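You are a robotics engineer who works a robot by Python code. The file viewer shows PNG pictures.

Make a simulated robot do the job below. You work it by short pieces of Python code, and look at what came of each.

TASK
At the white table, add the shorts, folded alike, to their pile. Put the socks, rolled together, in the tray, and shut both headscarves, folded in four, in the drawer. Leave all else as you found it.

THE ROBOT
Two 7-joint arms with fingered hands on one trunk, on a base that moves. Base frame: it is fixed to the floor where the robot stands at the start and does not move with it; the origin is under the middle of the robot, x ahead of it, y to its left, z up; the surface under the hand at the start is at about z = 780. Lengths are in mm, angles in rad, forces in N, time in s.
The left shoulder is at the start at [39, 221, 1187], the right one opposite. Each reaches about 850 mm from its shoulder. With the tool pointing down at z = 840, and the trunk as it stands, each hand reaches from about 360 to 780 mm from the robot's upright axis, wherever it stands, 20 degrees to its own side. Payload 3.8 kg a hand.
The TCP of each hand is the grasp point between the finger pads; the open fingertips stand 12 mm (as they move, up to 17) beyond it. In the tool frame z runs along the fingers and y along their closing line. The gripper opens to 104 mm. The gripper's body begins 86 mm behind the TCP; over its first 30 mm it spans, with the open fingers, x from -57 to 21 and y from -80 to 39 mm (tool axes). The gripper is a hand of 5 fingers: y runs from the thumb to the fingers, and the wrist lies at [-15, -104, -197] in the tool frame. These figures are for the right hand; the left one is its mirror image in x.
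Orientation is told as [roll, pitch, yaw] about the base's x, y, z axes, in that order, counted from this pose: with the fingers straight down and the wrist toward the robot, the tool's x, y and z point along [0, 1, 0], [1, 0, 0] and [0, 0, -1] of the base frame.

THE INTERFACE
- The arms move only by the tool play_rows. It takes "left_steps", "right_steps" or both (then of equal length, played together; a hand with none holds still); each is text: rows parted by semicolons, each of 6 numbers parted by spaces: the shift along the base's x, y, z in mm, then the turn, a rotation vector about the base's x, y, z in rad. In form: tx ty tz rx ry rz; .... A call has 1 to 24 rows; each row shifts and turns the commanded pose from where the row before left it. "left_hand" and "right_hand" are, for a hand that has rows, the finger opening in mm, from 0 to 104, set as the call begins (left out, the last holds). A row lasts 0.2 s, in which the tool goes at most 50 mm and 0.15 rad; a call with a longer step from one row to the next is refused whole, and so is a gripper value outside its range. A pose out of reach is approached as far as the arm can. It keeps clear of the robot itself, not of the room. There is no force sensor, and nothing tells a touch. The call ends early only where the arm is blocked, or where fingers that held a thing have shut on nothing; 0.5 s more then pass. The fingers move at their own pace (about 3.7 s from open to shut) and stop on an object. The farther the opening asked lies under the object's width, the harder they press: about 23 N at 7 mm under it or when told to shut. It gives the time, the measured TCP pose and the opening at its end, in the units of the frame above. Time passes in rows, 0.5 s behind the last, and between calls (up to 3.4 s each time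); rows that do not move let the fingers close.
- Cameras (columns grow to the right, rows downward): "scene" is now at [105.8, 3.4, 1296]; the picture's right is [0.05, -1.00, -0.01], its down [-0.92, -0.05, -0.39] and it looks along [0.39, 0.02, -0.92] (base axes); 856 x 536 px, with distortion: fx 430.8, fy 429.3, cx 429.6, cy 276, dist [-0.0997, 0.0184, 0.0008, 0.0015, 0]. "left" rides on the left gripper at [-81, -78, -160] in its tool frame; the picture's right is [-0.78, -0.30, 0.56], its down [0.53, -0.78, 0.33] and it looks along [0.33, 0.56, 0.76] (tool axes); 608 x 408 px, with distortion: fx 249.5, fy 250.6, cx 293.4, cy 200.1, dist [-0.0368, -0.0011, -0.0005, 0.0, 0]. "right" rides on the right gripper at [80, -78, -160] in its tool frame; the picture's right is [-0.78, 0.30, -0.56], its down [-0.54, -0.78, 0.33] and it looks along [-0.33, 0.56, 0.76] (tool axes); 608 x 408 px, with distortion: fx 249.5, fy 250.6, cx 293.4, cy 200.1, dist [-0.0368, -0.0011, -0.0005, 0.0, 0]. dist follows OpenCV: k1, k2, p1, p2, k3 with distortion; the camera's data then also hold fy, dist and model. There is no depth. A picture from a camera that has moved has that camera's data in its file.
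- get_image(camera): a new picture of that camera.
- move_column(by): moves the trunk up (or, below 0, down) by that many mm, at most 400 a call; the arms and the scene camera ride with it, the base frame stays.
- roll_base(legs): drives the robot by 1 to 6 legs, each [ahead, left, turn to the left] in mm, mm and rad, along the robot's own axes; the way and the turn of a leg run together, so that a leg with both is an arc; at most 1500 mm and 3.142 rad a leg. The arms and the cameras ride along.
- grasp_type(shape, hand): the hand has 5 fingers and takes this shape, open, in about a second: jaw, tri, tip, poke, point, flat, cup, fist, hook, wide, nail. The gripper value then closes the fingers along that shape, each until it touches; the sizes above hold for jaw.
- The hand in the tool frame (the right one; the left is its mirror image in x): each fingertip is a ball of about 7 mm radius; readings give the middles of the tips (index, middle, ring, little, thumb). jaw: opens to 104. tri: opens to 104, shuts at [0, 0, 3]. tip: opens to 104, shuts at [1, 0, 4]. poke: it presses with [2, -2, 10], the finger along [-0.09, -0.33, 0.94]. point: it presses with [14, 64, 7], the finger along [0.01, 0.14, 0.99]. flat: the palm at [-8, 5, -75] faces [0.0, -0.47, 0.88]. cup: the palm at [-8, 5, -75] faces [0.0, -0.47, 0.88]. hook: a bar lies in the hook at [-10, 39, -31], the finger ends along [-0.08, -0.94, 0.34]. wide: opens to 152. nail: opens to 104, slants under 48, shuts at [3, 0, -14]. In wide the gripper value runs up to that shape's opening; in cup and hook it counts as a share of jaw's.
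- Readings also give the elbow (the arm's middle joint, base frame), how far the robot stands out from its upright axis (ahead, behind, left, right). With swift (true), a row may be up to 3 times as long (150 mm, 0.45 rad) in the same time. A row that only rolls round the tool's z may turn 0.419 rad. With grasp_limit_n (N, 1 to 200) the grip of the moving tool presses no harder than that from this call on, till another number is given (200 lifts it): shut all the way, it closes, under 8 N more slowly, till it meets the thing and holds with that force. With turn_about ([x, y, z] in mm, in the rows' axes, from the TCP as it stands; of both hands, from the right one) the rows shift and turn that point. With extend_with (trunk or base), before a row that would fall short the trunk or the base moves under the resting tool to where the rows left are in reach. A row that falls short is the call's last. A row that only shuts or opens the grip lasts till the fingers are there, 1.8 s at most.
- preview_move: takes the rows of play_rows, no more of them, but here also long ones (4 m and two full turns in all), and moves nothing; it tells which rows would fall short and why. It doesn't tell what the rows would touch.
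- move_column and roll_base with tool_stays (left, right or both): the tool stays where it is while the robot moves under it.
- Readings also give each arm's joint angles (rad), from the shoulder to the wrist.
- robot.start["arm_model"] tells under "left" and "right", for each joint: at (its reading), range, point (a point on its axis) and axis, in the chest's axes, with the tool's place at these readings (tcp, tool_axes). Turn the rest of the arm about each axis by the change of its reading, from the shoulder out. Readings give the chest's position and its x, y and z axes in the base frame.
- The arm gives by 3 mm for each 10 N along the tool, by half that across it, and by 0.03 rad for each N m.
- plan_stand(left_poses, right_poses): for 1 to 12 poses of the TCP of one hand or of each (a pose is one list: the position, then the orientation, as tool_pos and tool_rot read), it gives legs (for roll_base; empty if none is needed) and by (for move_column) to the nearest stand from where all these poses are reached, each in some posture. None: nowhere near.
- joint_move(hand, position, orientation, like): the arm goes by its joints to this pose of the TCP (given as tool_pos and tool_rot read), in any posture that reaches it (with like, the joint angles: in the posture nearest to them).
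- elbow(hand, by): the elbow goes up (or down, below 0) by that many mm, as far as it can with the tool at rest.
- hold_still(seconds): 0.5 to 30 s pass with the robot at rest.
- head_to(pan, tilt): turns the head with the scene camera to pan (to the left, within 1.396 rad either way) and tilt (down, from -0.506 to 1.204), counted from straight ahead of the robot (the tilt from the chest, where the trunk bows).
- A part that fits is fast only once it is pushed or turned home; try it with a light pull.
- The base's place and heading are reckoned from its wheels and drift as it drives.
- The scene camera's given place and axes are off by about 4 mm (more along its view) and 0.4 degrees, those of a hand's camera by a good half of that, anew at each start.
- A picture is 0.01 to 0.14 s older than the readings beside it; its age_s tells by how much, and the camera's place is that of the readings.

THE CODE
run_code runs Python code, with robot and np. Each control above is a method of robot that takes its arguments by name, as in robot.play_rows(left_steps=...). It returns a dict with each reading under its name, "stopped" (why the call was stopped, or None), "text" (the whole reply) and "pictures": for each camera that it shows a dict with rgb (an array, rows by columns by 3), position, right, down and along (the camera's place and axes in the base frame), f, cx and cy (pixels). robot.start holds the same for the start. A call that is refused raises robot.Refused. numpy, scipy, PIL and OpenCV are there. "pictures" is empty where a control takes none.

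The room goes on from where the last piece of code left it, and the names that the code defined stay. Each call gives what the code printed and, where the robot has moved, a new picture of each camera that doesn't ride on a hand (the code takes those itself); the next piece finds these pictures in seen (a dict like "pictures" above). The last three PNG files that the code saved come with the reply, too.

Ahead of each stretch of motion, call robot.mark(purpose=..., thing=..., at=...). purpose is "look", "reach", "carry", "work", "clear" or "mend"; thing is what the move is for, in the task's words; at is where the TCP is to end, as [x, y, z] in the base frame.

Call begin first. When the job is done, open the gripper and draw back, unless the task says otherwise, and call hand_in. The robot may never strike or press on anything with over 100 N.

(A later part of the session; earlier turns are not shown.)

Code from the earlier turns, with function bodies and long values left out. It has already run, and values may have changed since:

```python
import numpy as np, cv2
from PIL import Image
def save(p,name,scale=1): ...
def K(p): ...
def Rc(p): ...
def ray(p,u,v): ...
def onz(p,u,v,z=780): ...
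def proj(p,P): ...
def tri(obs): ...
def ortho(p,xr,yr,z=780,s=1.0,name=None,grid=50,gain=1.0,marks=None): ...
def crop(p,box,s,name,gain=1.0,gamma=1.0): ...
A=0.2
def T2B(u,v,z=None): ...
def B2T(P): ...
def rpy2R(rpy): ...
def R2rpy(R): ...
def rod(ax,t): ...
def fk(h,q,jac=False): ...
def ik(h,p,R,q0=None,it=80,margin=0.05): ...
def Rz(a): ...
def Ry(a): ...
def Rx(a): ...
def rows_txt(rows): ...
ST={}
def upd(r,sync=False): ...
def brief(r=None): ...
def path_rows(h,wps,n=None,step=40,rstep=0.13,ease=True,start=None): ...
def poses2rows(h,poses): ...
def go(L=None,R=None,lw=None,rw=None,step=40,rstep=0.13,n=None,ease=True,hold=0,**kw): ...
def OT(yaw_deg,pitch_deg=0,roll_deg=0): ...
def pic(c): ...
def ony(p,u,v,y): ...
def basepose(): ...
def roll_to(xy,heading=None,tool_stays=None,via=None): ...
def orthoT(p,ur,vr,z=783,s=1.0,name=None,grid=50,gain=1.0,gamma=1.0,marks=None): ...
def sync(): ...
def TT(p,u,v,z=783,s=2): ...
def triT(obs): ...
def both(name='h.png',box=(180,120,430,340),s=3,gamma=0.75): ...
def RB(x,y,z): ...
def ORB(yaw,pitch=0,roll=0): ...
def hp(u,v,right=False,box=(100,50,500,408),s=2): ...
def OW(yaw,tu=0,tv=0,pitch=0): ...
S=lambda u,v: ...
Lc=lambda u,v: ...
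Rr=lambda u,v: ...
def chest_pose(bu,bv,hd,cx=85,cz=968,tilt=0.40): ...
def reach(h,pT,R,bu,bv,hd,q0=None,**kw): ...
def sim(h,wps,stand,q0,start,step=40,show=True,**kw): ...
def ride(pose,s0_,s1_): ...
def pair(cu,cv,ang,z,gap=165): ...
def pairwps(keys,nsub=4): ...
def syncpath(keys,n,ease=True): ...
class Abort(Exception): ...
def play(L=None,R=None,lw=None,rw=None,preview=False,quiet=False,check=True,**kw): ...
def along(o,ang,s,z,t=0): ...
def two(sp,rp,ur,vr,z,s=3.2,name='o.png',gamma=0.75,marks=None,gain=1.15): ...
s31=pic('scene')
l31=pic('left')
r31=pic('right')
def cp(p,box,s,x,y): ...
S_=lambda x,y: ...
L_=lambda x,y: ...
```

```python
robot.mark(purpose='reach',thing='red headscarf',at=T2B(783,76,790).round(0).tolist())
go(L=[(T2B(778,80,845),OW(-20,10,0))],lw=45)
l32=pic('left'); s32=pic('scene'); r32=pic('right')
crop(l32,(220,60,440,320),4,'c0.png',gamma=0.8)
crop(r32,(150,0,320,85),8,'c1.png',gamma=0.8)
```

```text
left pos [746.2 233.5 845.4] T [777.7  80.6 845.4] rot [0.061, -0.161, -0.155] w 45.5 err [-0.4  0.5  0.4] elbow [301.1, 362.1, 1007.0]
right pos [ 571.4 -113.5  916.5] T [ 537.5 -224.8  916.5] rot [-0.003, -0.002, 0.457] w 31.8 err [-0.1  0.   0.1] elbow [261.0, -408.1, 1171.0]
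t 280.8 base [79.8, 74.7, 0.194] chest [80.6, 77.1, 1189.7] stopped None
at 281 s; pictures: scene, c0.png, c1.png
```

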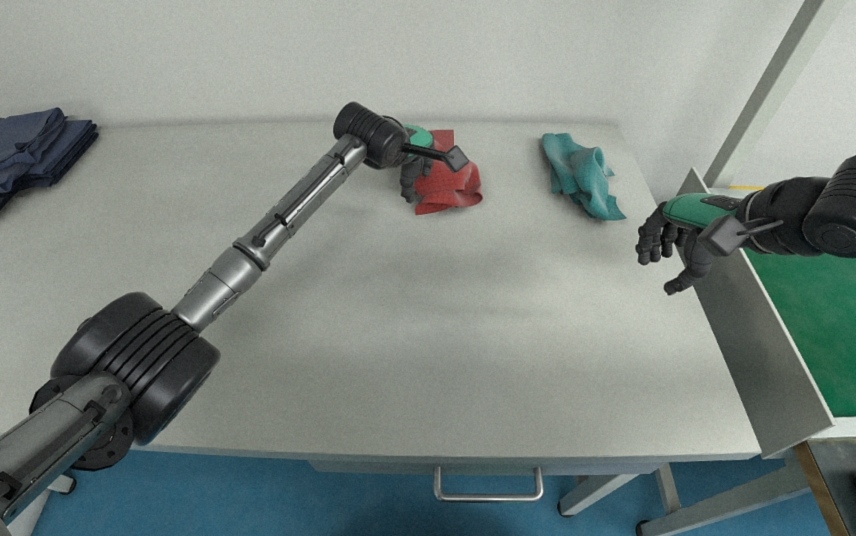

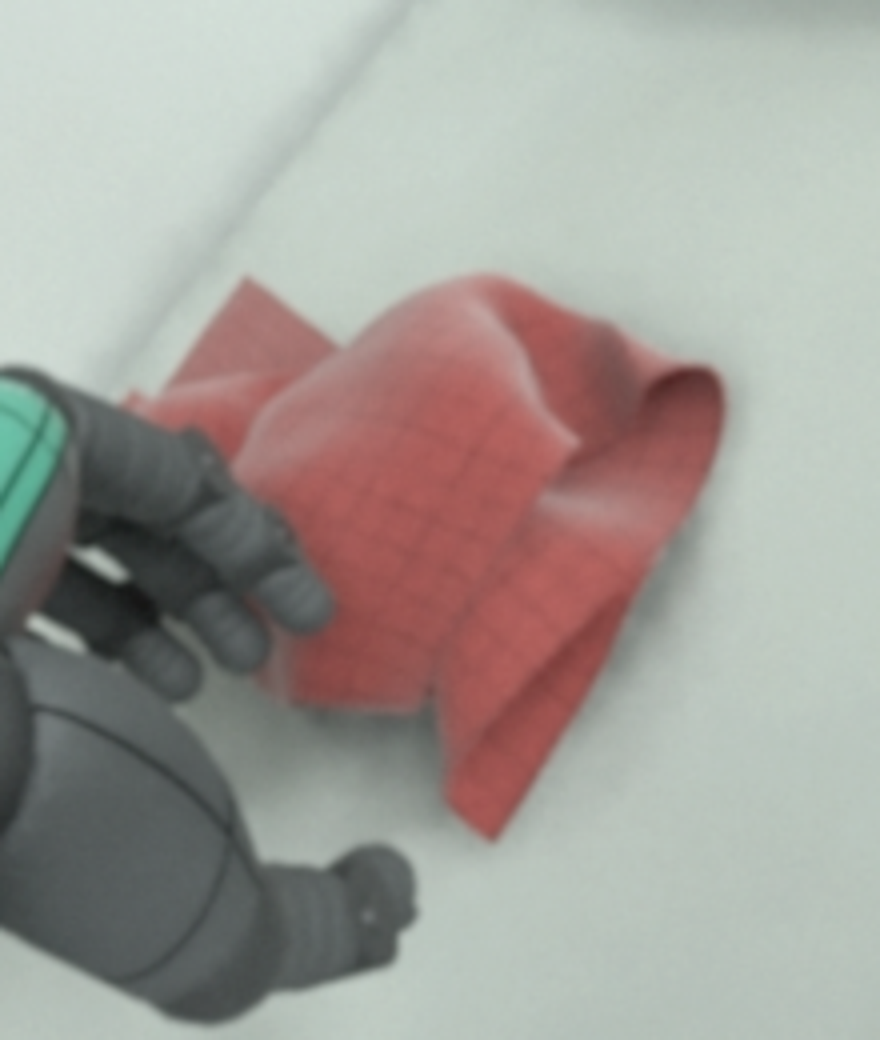

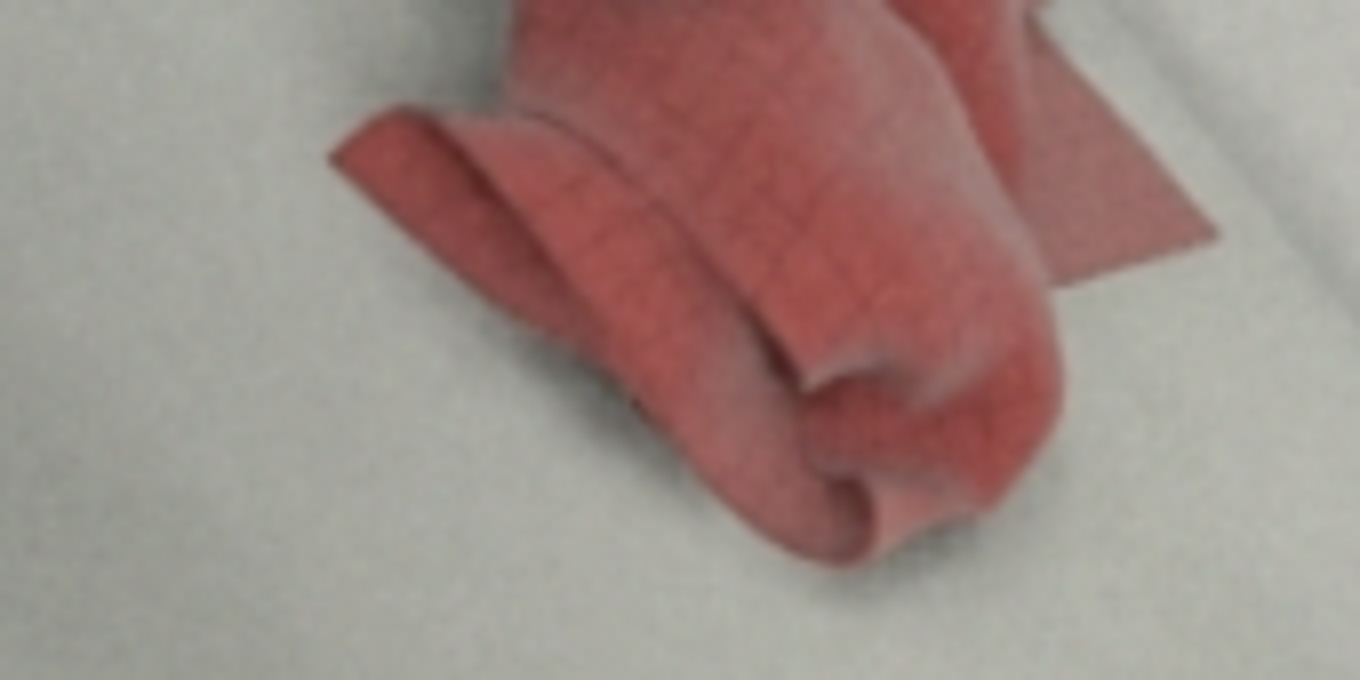

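```python
M_=lambda x,y:cp(l32,(220,60),4,x,y)
print('N',triT([M_(494,842),L_(627,857)]),triT([M_(494,842),S_(310,998)]),triT([M_(494,842),(r31,191.5,20)]))
print('bend',triT([M_(447,800),L_(582,810)]),triT([M_(447,800),S_(308,920)]))
print('curl',triT([M_(462,762),L_(635,722)]),triT([M_(462,762),S_(360,885)]))
print('T',triT([M_(578,440),L_(860,360)]),triT([M_(578,440),S_(793,750)]),triT([M_(578,440),cp(r31,(180,0),10,705,487)]))
print('notch',triT([M_(432,690),L_(600,660)]),triT([M_(432,690),S_(395,815)]))
print(TT(l32,2*M_(494,842)[1],2*M_(494,842)[2],783))
print(B2T(np.array(ST['left fingertips'])) if 'left fingertips' in ST else [k for k in ST])
```

```text
N (array([775.3,  80.8, 778.1]), array([0.5, 0.5])) (array([768.2,  78.4, 791.4]), array([0.6, 0.6])) (array([772.4,  76.2, 789.1]), array([3.9, 3.9]))
bend (array([789.2,  81.6, 782.3]), array([0.9, 0.9])) (array([779. ,  78.6, 799.6]), array([0.9, 0.9]))
curl (array([778.6,  68.2, 802.4]), array([1.3, 1.3])) (array([775.4,  68.7, 810.5]), array([1.6, 1.6]))
T (array([813.9,  -4.2, 802.2]), array([0.7, 0.7])) (array([802.4,  -3.4, 817.3]), array([2.5, 2.5])) (array([822.7,  -6.8, 799.2]), array([4.4, 4.4]))
notch (array([802.1,  63.2, 797.7]), array([0.9, 0.9])) (array([794.6,  62.9, 809.6]), array([1.4, 1.4]))
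[773.  80. 783.]
['stopped', 'time', 'left_tool_pos', 'left_tool_rot', 'left_gripper_width', 'left_shape', 'left_fingertips', 'left_joint angles', 'left_elbow', 'right_tool_pos', 'right_tool_rot', 'right_gripper_width', 'right_shape', 'right_fingertips', 'right_joint angles', 'right_elbow', 'trunk travel left (down, up)', 'robot x, y, heading', 'stands out', 'chest position', 'chest axes', 'head pan, tilt', "left joints allow a turn about the tool's z of", "right joints allow a turn about the tool's z of", 'left hand out of reach, approached as far as the arm can']
at 281 s; pictures: none, as the robot has not moved
```

```python
O1=OW(5,5,0)
go(L=[(T2B(772,74,818),O1),(T2B(774,73,791),O1)],lw=26,step=14)
l33=pic('left'); r33=pic('right')
crop(l33,(220,120,440,320),5,'c0.png',gamma=0.8)
crop(r33,(150,0,320,85),8,'c1.png',gamma=0.8)
print(B2T(np.array(ST['left_fingertips'])).round(0))
```

```text
left pos [744.4 225.4 791.8] T [774.3  73.  791.8] rot [-0.012, -0.088, 0.288] w 23.8 err [0.3 0.1 0.8] elbow [316.9, 322.2, 1019.0]
right pos [ 571.5 -113.5  916.3] T [ 537.6 -224.8  916.3] rot [-0.003, -0.002, 0.457] w 31.8 err [ 0.   0.  -0.1] elbow [261.0, -408.1, 1171.0]
t 282.8 base [79.8, 74.7, 0.194] chest [80.7, 77.1, 1189.8] stopped None
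[[ -2.  20.   4.]
 [ 15.  17.   4.]
 [ 32.  15.   0.]
 [ 47.  13. -11.]
 [ -4. -20.   2.]]
at 283 s; pictures: scene, c0.png, c1.png
```

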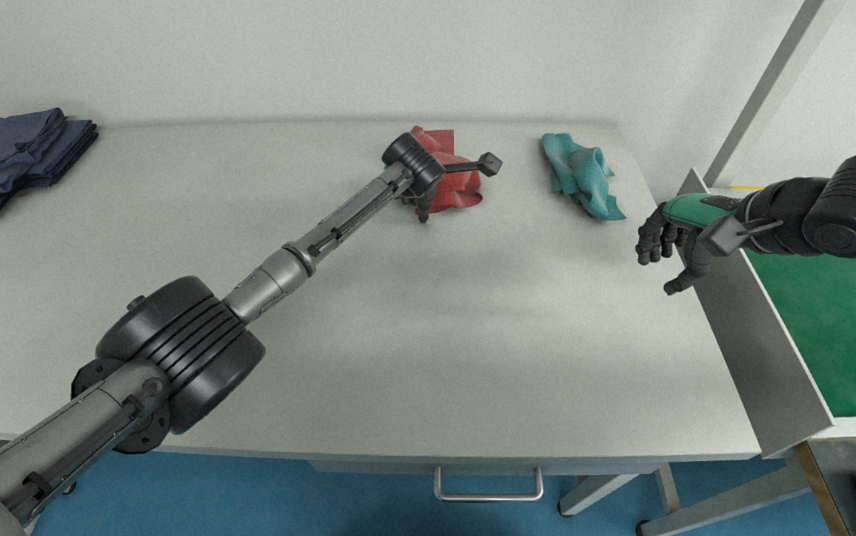

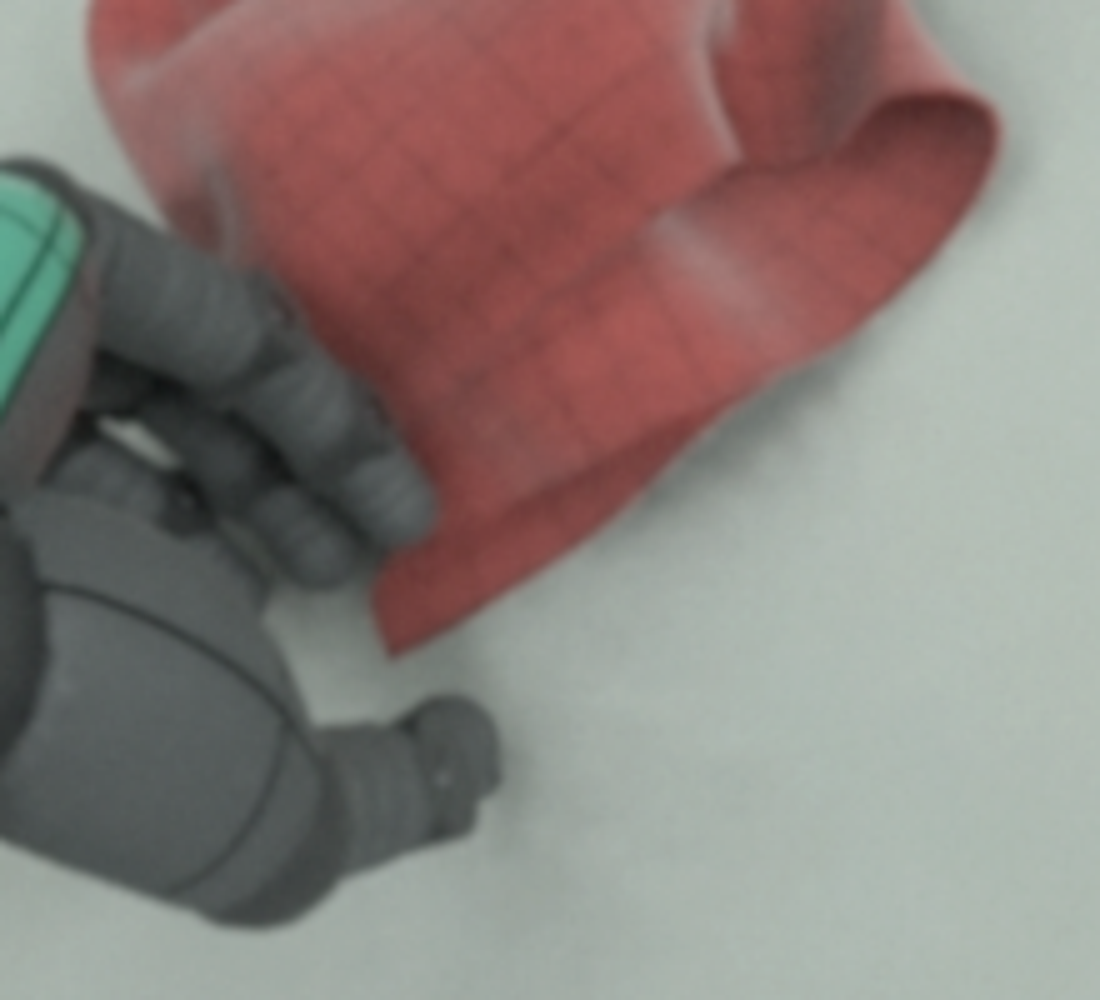

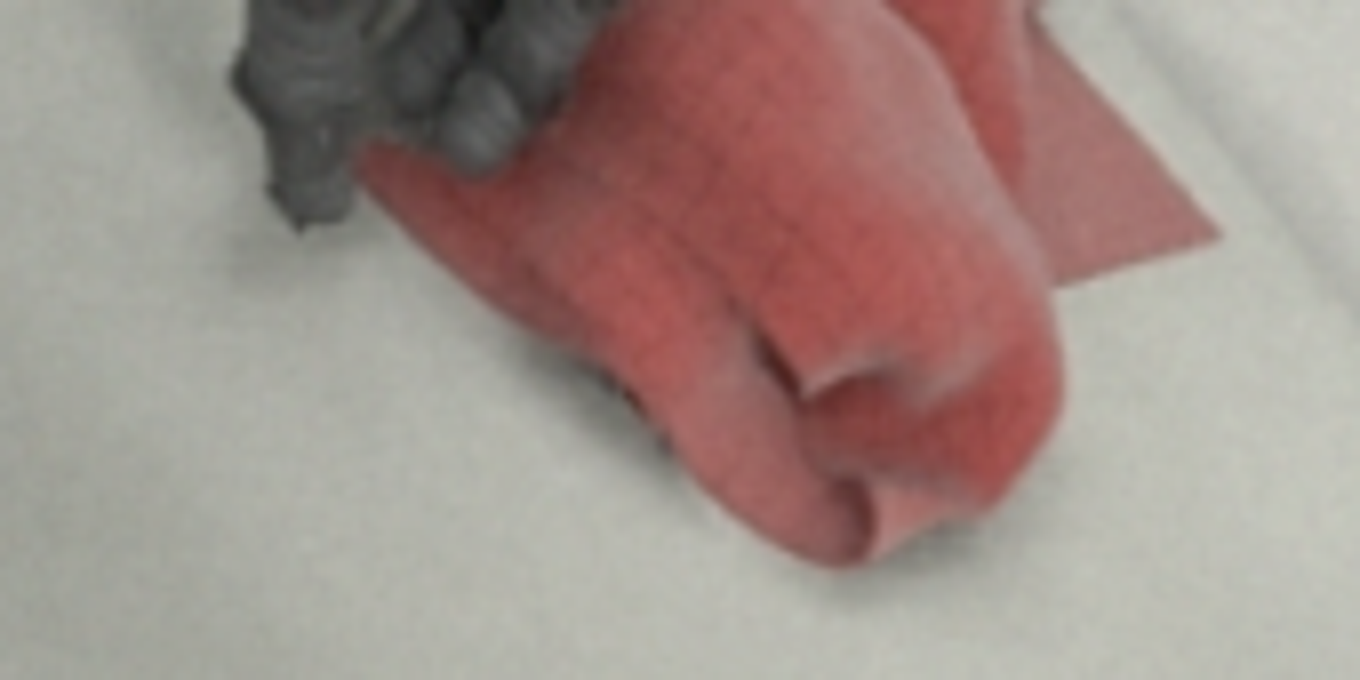

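```python
go(L=[(T2B(776,73,789),O1)],lw=0,n=3,hold=4)
l34=pic('left'); crop(l34,(220,120,440,320),4,'c0.png',gamma=0.8)
robot.mark(purpose='work',thing='red headscarf',at=T2B(740,110,870).round(0).tolist())
go(L=[(T2B(770,78,815),O1),(T2B(740,110,870),OW(0,10,0))],step=25)
l35=pic('left'); r35=pic('right')
crop(l35,(180,60,480,360),3.5,'c1.png',gamma=0.8)
crop(r35,(100,0,340,110),6,'c2.png',gamma=0.8)
```

```text
left pos [745.6 225.6 789.1] T [775.6  73.  789.1] rot [-0.012, -0.086, 0.288] w 0.0 err [-0.4 -0.1  0.1] elbow [318.1, 320.0, 1020.0]
right pos [ 571.5 -113.5  916.3] T [ 537.6 -224.8  916.3] rot [-0.003, -0.002, 0.457] w 31.8 err [ 0.   0.  -0.1] elbow [261.0, -408.1, 1171.0]
t 285.1 base [79.8, 74.7, 0.194] chest [80.7, 77.1, 1189.8] stopped None
left pos [703.  255.1 870. ] T [739.7 110.4 870. ] rot [0.003, -0.176, 0.195] w 0.0 err [-0.4  0.3  0. ] elbow [278.0, 394.0, 993.1]
right pos [ 571.5 -113.6  916.3] T [ 537.5 -224.9  916.3] rot [-0.003, -0.002, 0.457] w 31.8 err [ 0.  -0.1 -0.1] elbow [261.0, -408.1, 1171.0]
t 287.0 base [79.8, 74.7, 0.194] chest [80.7, 77.0, 1189.8] stopped None
at 287 s; pictures: scene, c0.png, c1.png, c2.png
```

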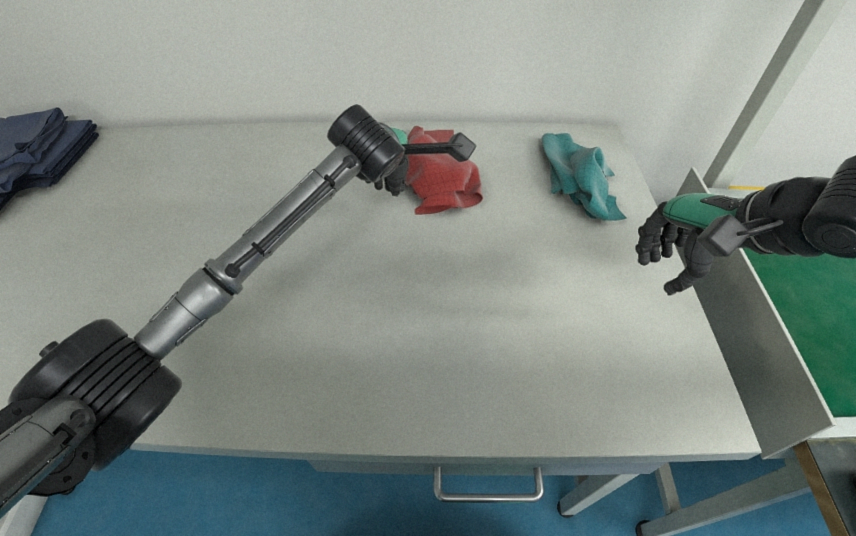

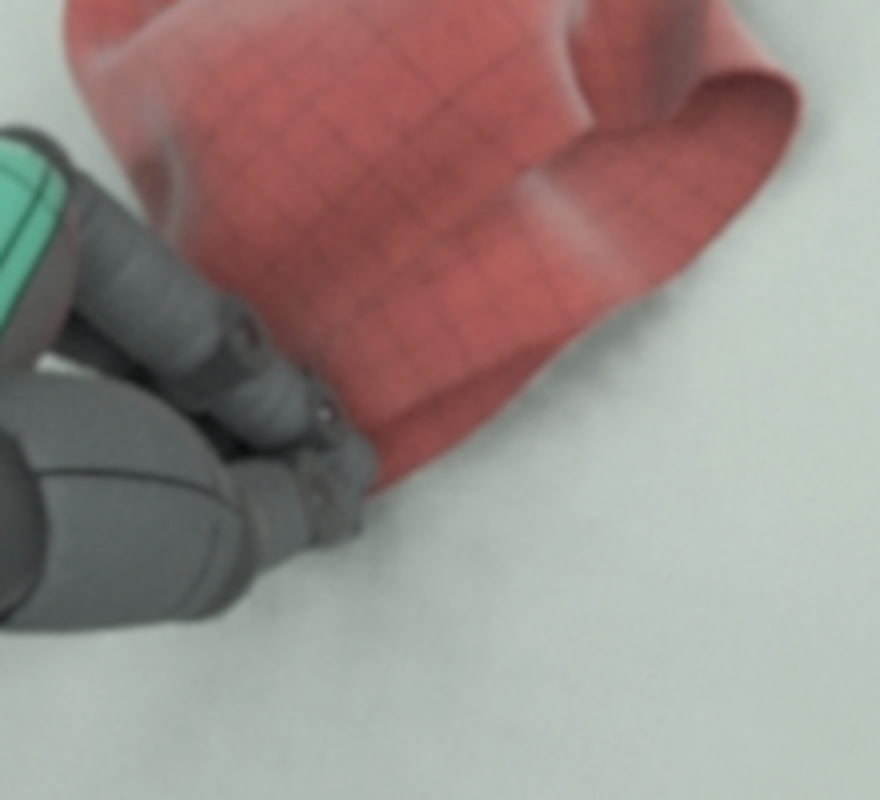

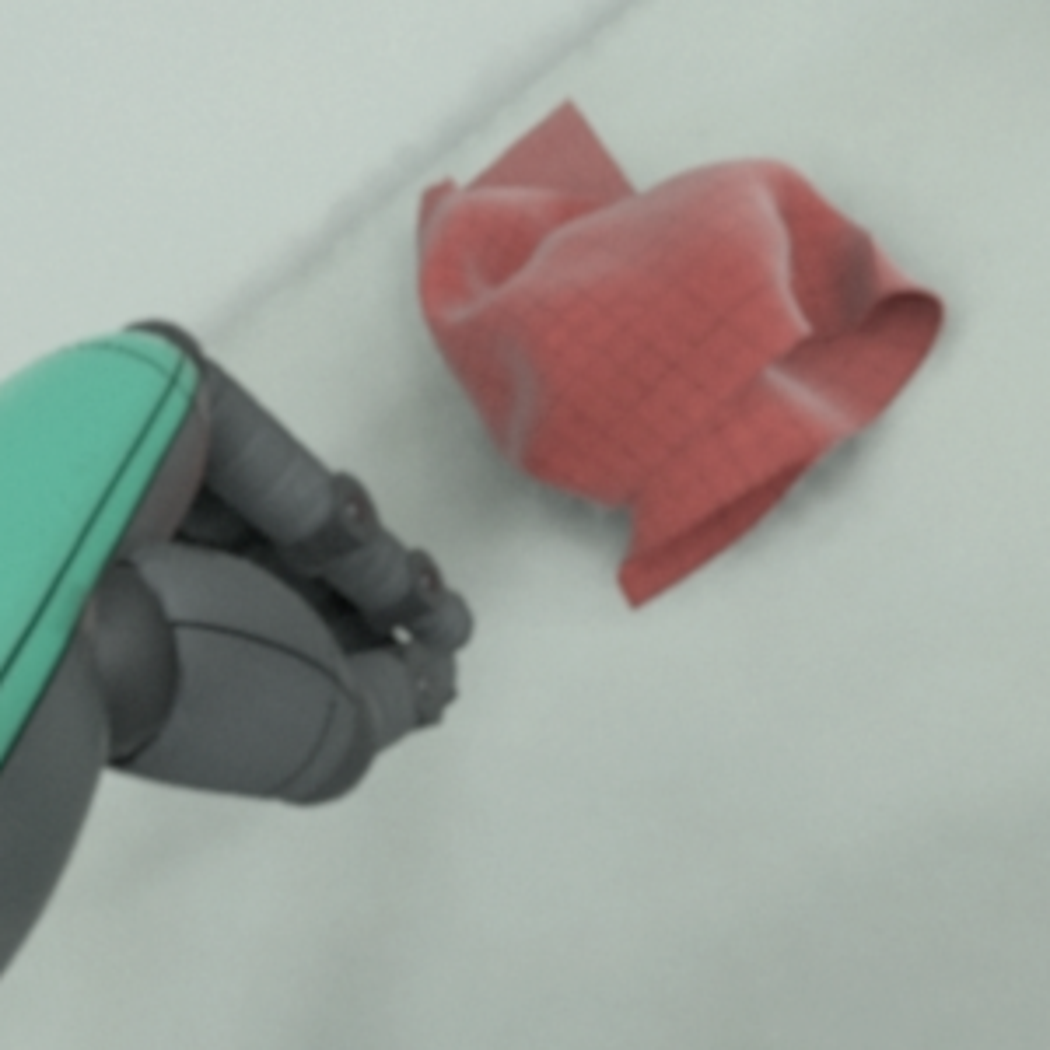

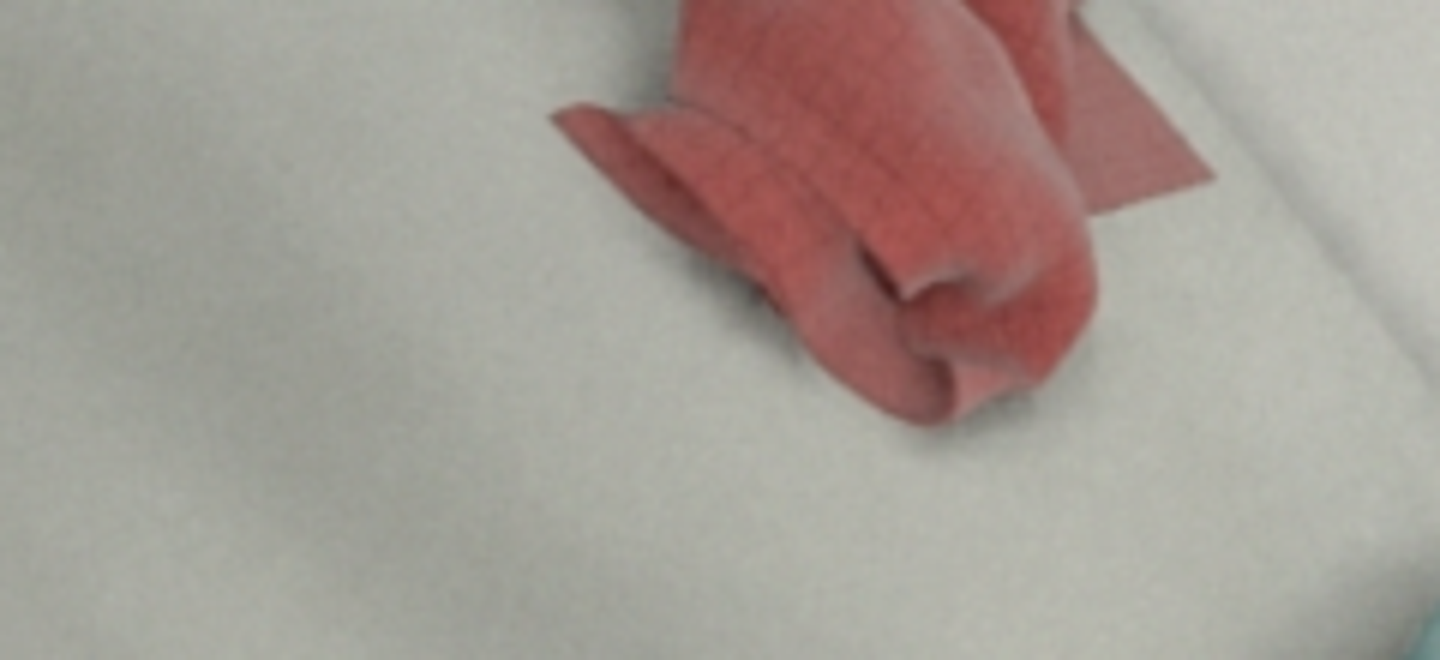

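```python
K_=lambda x,y:cp(l35,(180,60),3.5,x,y)
J_=lambda x,y:cp(l33,(220,120),5,x,y)
print('F',triT([K_(568,99),M_(247,277),L_(365,125)]))
print('T',triT([K_(810,331),M_(578,440),J_(738,158),L_(860,360)]))
print('N33 vs r33',triT([J_(391,660),cp(r33,(150,0),8,355,160)]))
print('N35',triT([K_(635,609),cp(r35,(100,0),6,550,117)]),triT([K_(635,609),J_(391,660)]))
print(TT(l35,2*K_(635,609)[1],2*K_(635,609)[2],783),TT(l35,2*K_(635,609)[1],2*K_(635,609)[2],778))
print(ST['left_fingertips'])
```

```text
F (array([1026.8,    4.4,  784. ]), array([0.3, 0.5, 0.3]))
T (array([814.4,  -4.7, 800.8]), array([0.6, 1.3, 0.9, 0.4]))
N33 vs r33 (array([765.1,  64.7, 802.6]), array([1.7, 1.7]))
N35 (array([774.1,  77. , 788.9]), array([3.2, 3.2])) (array([778.9,  81.7, 776.1]), array([0.2, 0.2]))
[775.  80. 783.] [778.  81. 778.]
[[-6.7, 3.0, 3.7], [11.4, 3.1, 4.2], [28.6, 3.8, 0.2], [41.5, 6.0, -11.5], [0.8, -6.8, 2.0]]
at 287 s; pictures: none, as the robot has not moved
```

```python
a=orthoT(l35,(740,860),(-20,120),z=800,s=5,grid=10,gamma=1.0,gain=1.4); b=orthoT(l32,(740,860),(-20,120),z=800,s=5,grid=10,gain=1.4)
c=orthoT(r35,(740,860),(-20,120),z=800,s=5,grid=10,gain=1.4); d=orthoT(s31,(740,860),(-20,120),z=800,s=5,grid=10,gain=1.4)
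Image.fromarray(np.vstack([np.hstack([a,b]),np.hstack([c,d])])).save('o.png')
```

```text
at 287 s; pictures: o.png
```

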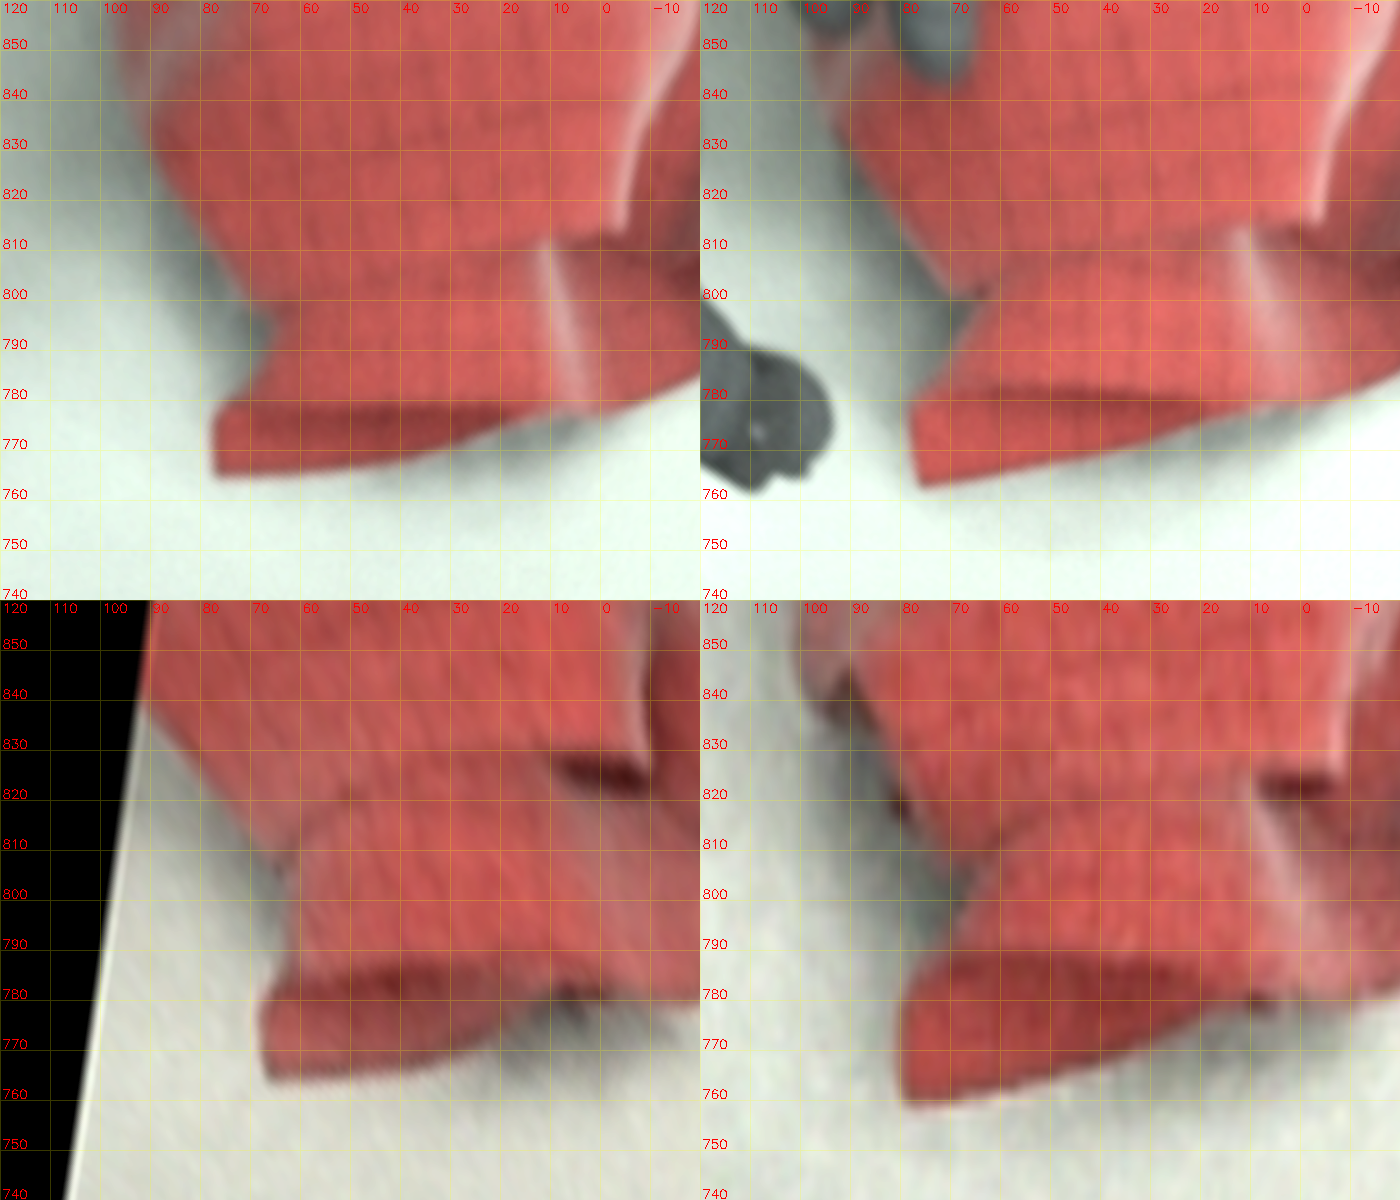

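```python
robot.mark(purpose='mend',thing='red headscarf',at=T2B(774,57,787).round(0).tolist())
O1=OW(-3,2,0)
go(L=[(T2B(770,60,830),O1),(T2B(773,57,805),O1),(T2B(774,57,787),O1)],lw=32,step=18)
l36=pic('left'); r36=pic('right')
crop(l36,(220,120,440,320),4,'c0.png',gamma=0.8)
crop(r36,(150,0,320,85),8,'c1.png',gamma=0.8)
```

```text
left pos [747.  210.2 788.2] T [773.9  57.6 788.2] rot [0.0, -0.037, 0.146] w 30.8 err [-0.2  0.6  1.2] elbow [329.0, 318.0, 1038.1]
right pos [ 571.3 -113.6  916.2] T [ 537.3 -224.8  916.2] rot [-0.003, -0.002, 0.457] w 31.8 err [-0.2 -0.1 -0.2] elbow [261.0, -408.1, 1171.0]
t 289.2 base [79.8, 74.7, 0.194] chest [79.9, 77.0, 1190.6] stopped None
at 289 s; pictures: scene, c0.png, c1.png
```

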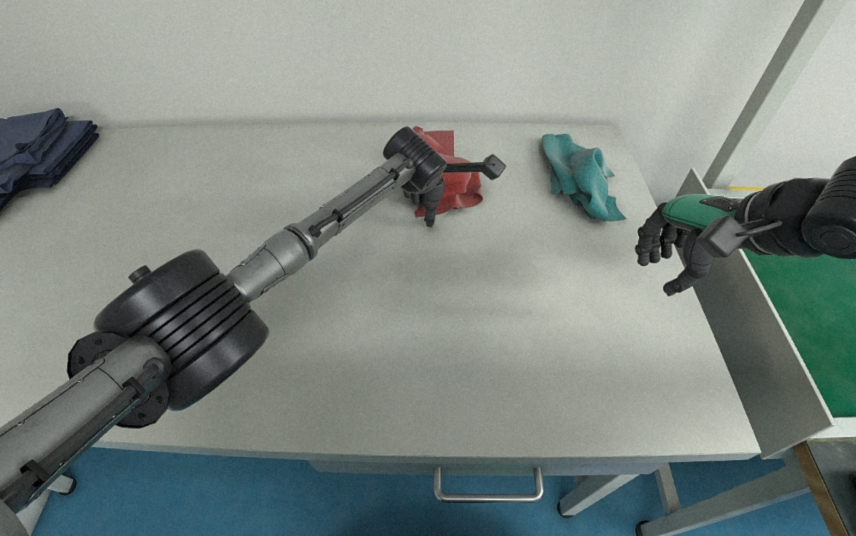

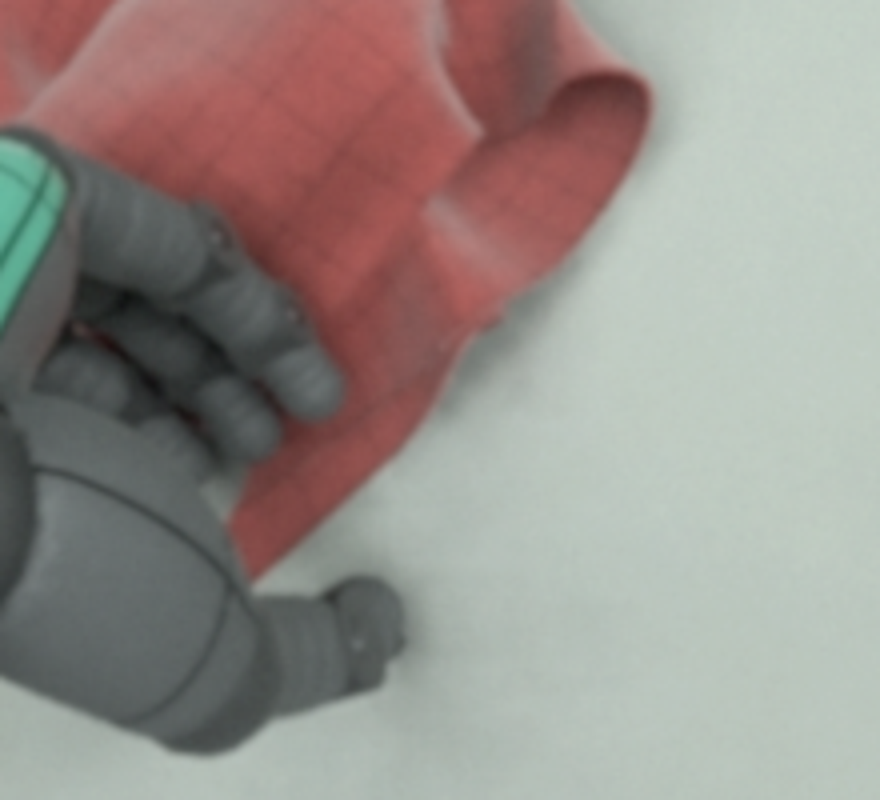

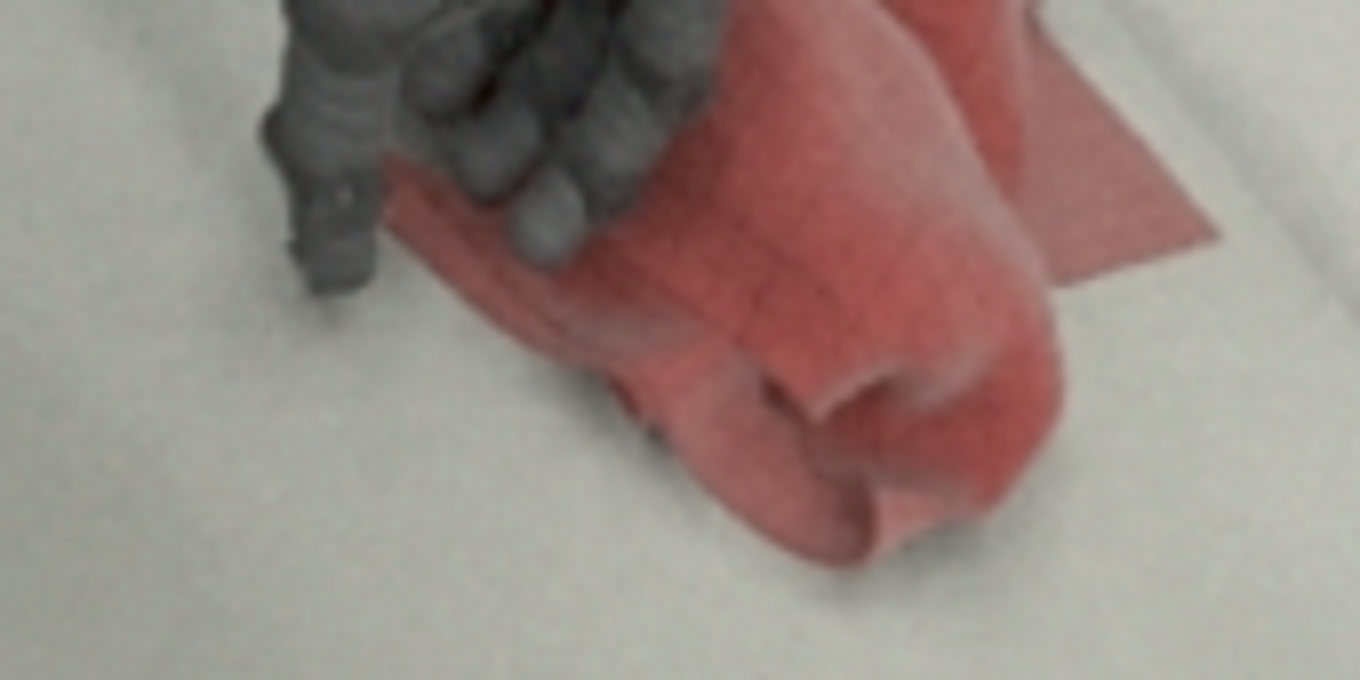

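```python
go(L=[(T2B(773,57,785),O1)],lw=0,n=2,hold=6)
l37=pic('left'); r37=pic('right')
crop(l37,(220,120,440,320),4,'c0.png',gamma=0.8)
crop(r37,(150,0,320,85),8,'c1.png',gamma=0.8)
print(ST['left_fingertips'])
```

```text
left pos [747.  209.5 787.9] T [773.7  56.9 787.9] rot [0.0, -0.039, 0.146] w 0.0 err [0.7 0.1 2.9] elbow [330.9, 322.2, 1042.0]
right pos [ 571.3 -113.7  916.4] T [ 537.3 -224.9  916.4] rot [-0.003, -0.002, 0.457] w 31.8 err [-0.2 -0.2  0. ] elbow [261.0, -408.1, 1171.0]
t 291.4 base [79.8, 74.7, 0.194] chest [80.0, 76.9, 1190.4] stopped None
[[-6.6, 3.8, 4.9], [11.2, 1.7, 3.6], [28.2, -0.6, -0.3], [42.2, 1.3, -11.8], [1.1, -3.8, 4.1]]
at 292 s; pictures: scene, c0.png, c1.png
```

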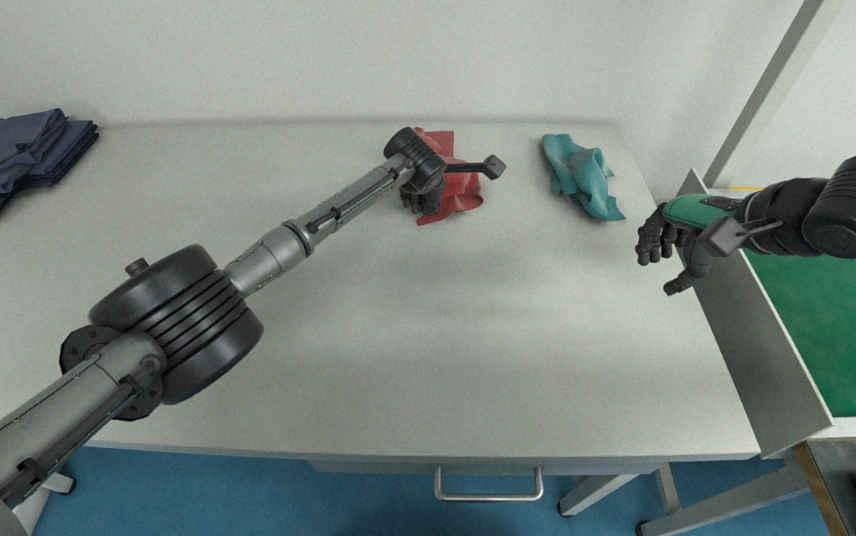

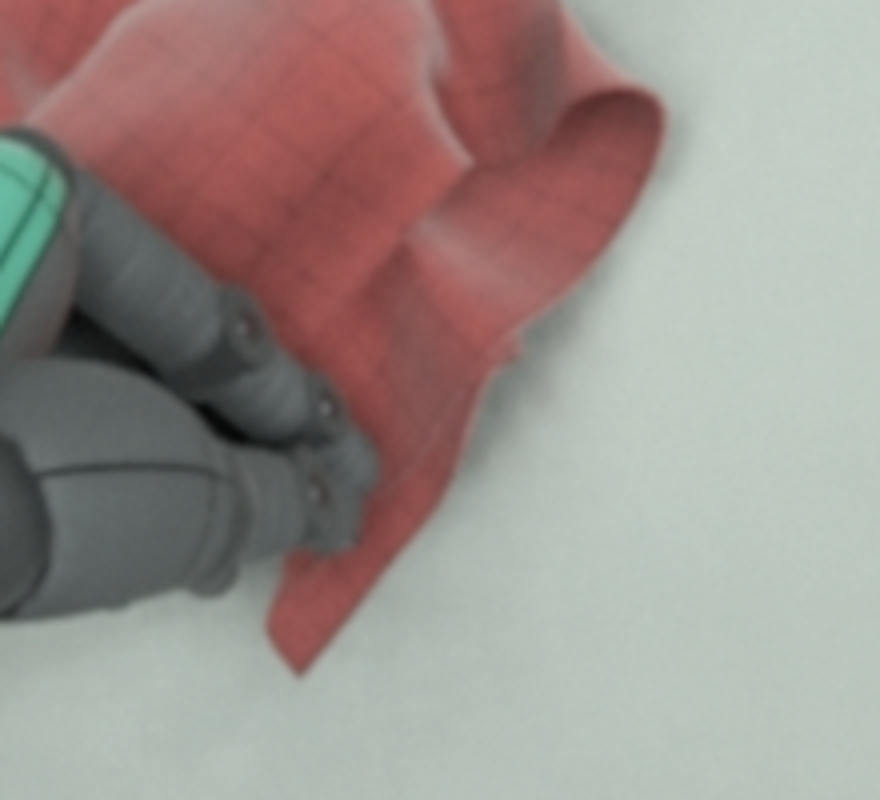

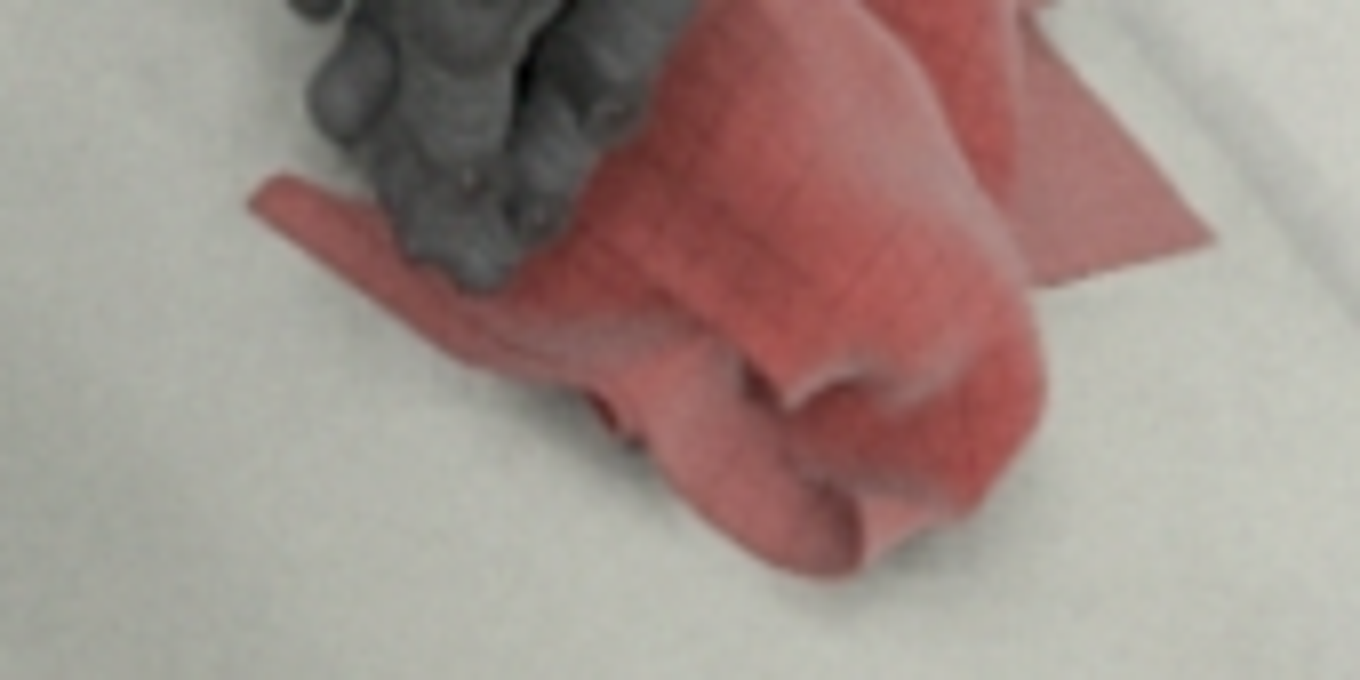

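```python
a=orthoT(l37,(720,860),(-20,120),z=781,s=5,grid=10,gain=1.4); b=orthoT(r37,(720,860),(-20,120),z=783,s=5,grid=10,gain=1.4)
Image.fromarray(np.hstack([a,b])).save('o.png')
```

```text
at 292 s; pictures: o.png
```

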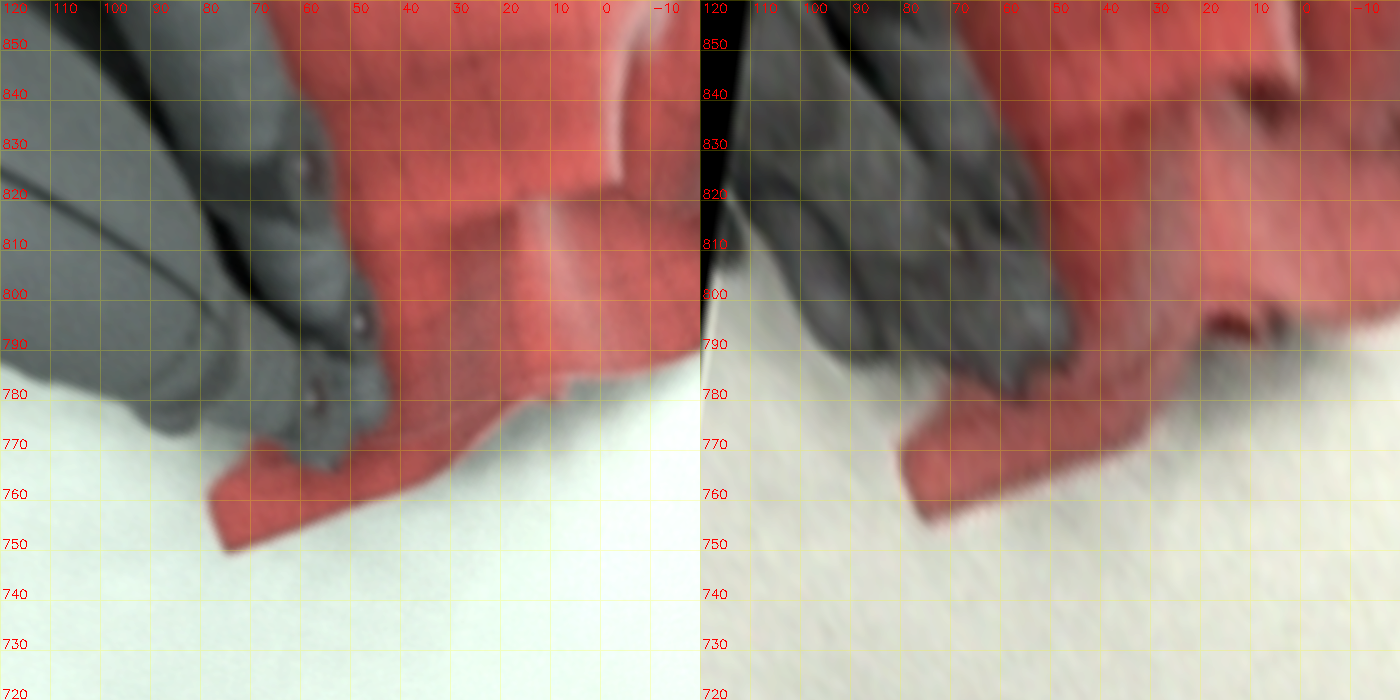

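```python
robot.mark(purpose='mend',thing='red headscarf',at=T2B(764,58,784).round(0).tolist())
O1=OW(-3,0,0,pitch=9)
go(L=[(T2B(770,57,803),OW(-3,0,0,pitch=5))],n=2,quiet=True)
go(L=[(T2B(764,58,803),O1)],lw=32,n=2,hold=1,quiet=True)
go(L=[(T2B(764,58,784),O1)],n=3)
l38=pic('left'); r38=pic('right')
crop(l38,(220,120,440,320),4,'c0.png',gamma=0.8)
crop(r38,(150,0,320,85),8,'c1.png',gamma=0.8)
print(ST['left_fingertips'])
```

```text
left pos [737.2 207.8 789.8] T [763.8  57.2 789.8] rot [-0.005, -0.159, 0.145] w 31.1 err [-0.  -0.8  5.8] elbow [311.1, 348.9, 1017.0]
right pos [ 570.5 -113.6  916.7] T [ 536.6 -224.7  916.7] rot [-0.003, -0.004, 0.457] w 31.8 err [-1.  -0.1  0.3] elbow [261.0, -408.1, 1171.0]
t 295.5 base [79.7, 74.7, 0.194] chest [79.0, 76.7, 1190.8] stopped None
[[-6.3, 23.0, 3.5], [10.5, 23.6, 4.4], [28.3, 24.0, -0.4], [42.1, 25.6, -12.2], [0.8, -24.3, 2.8]]
at 296 s; pictures: scene, c0.png, c1.png
```

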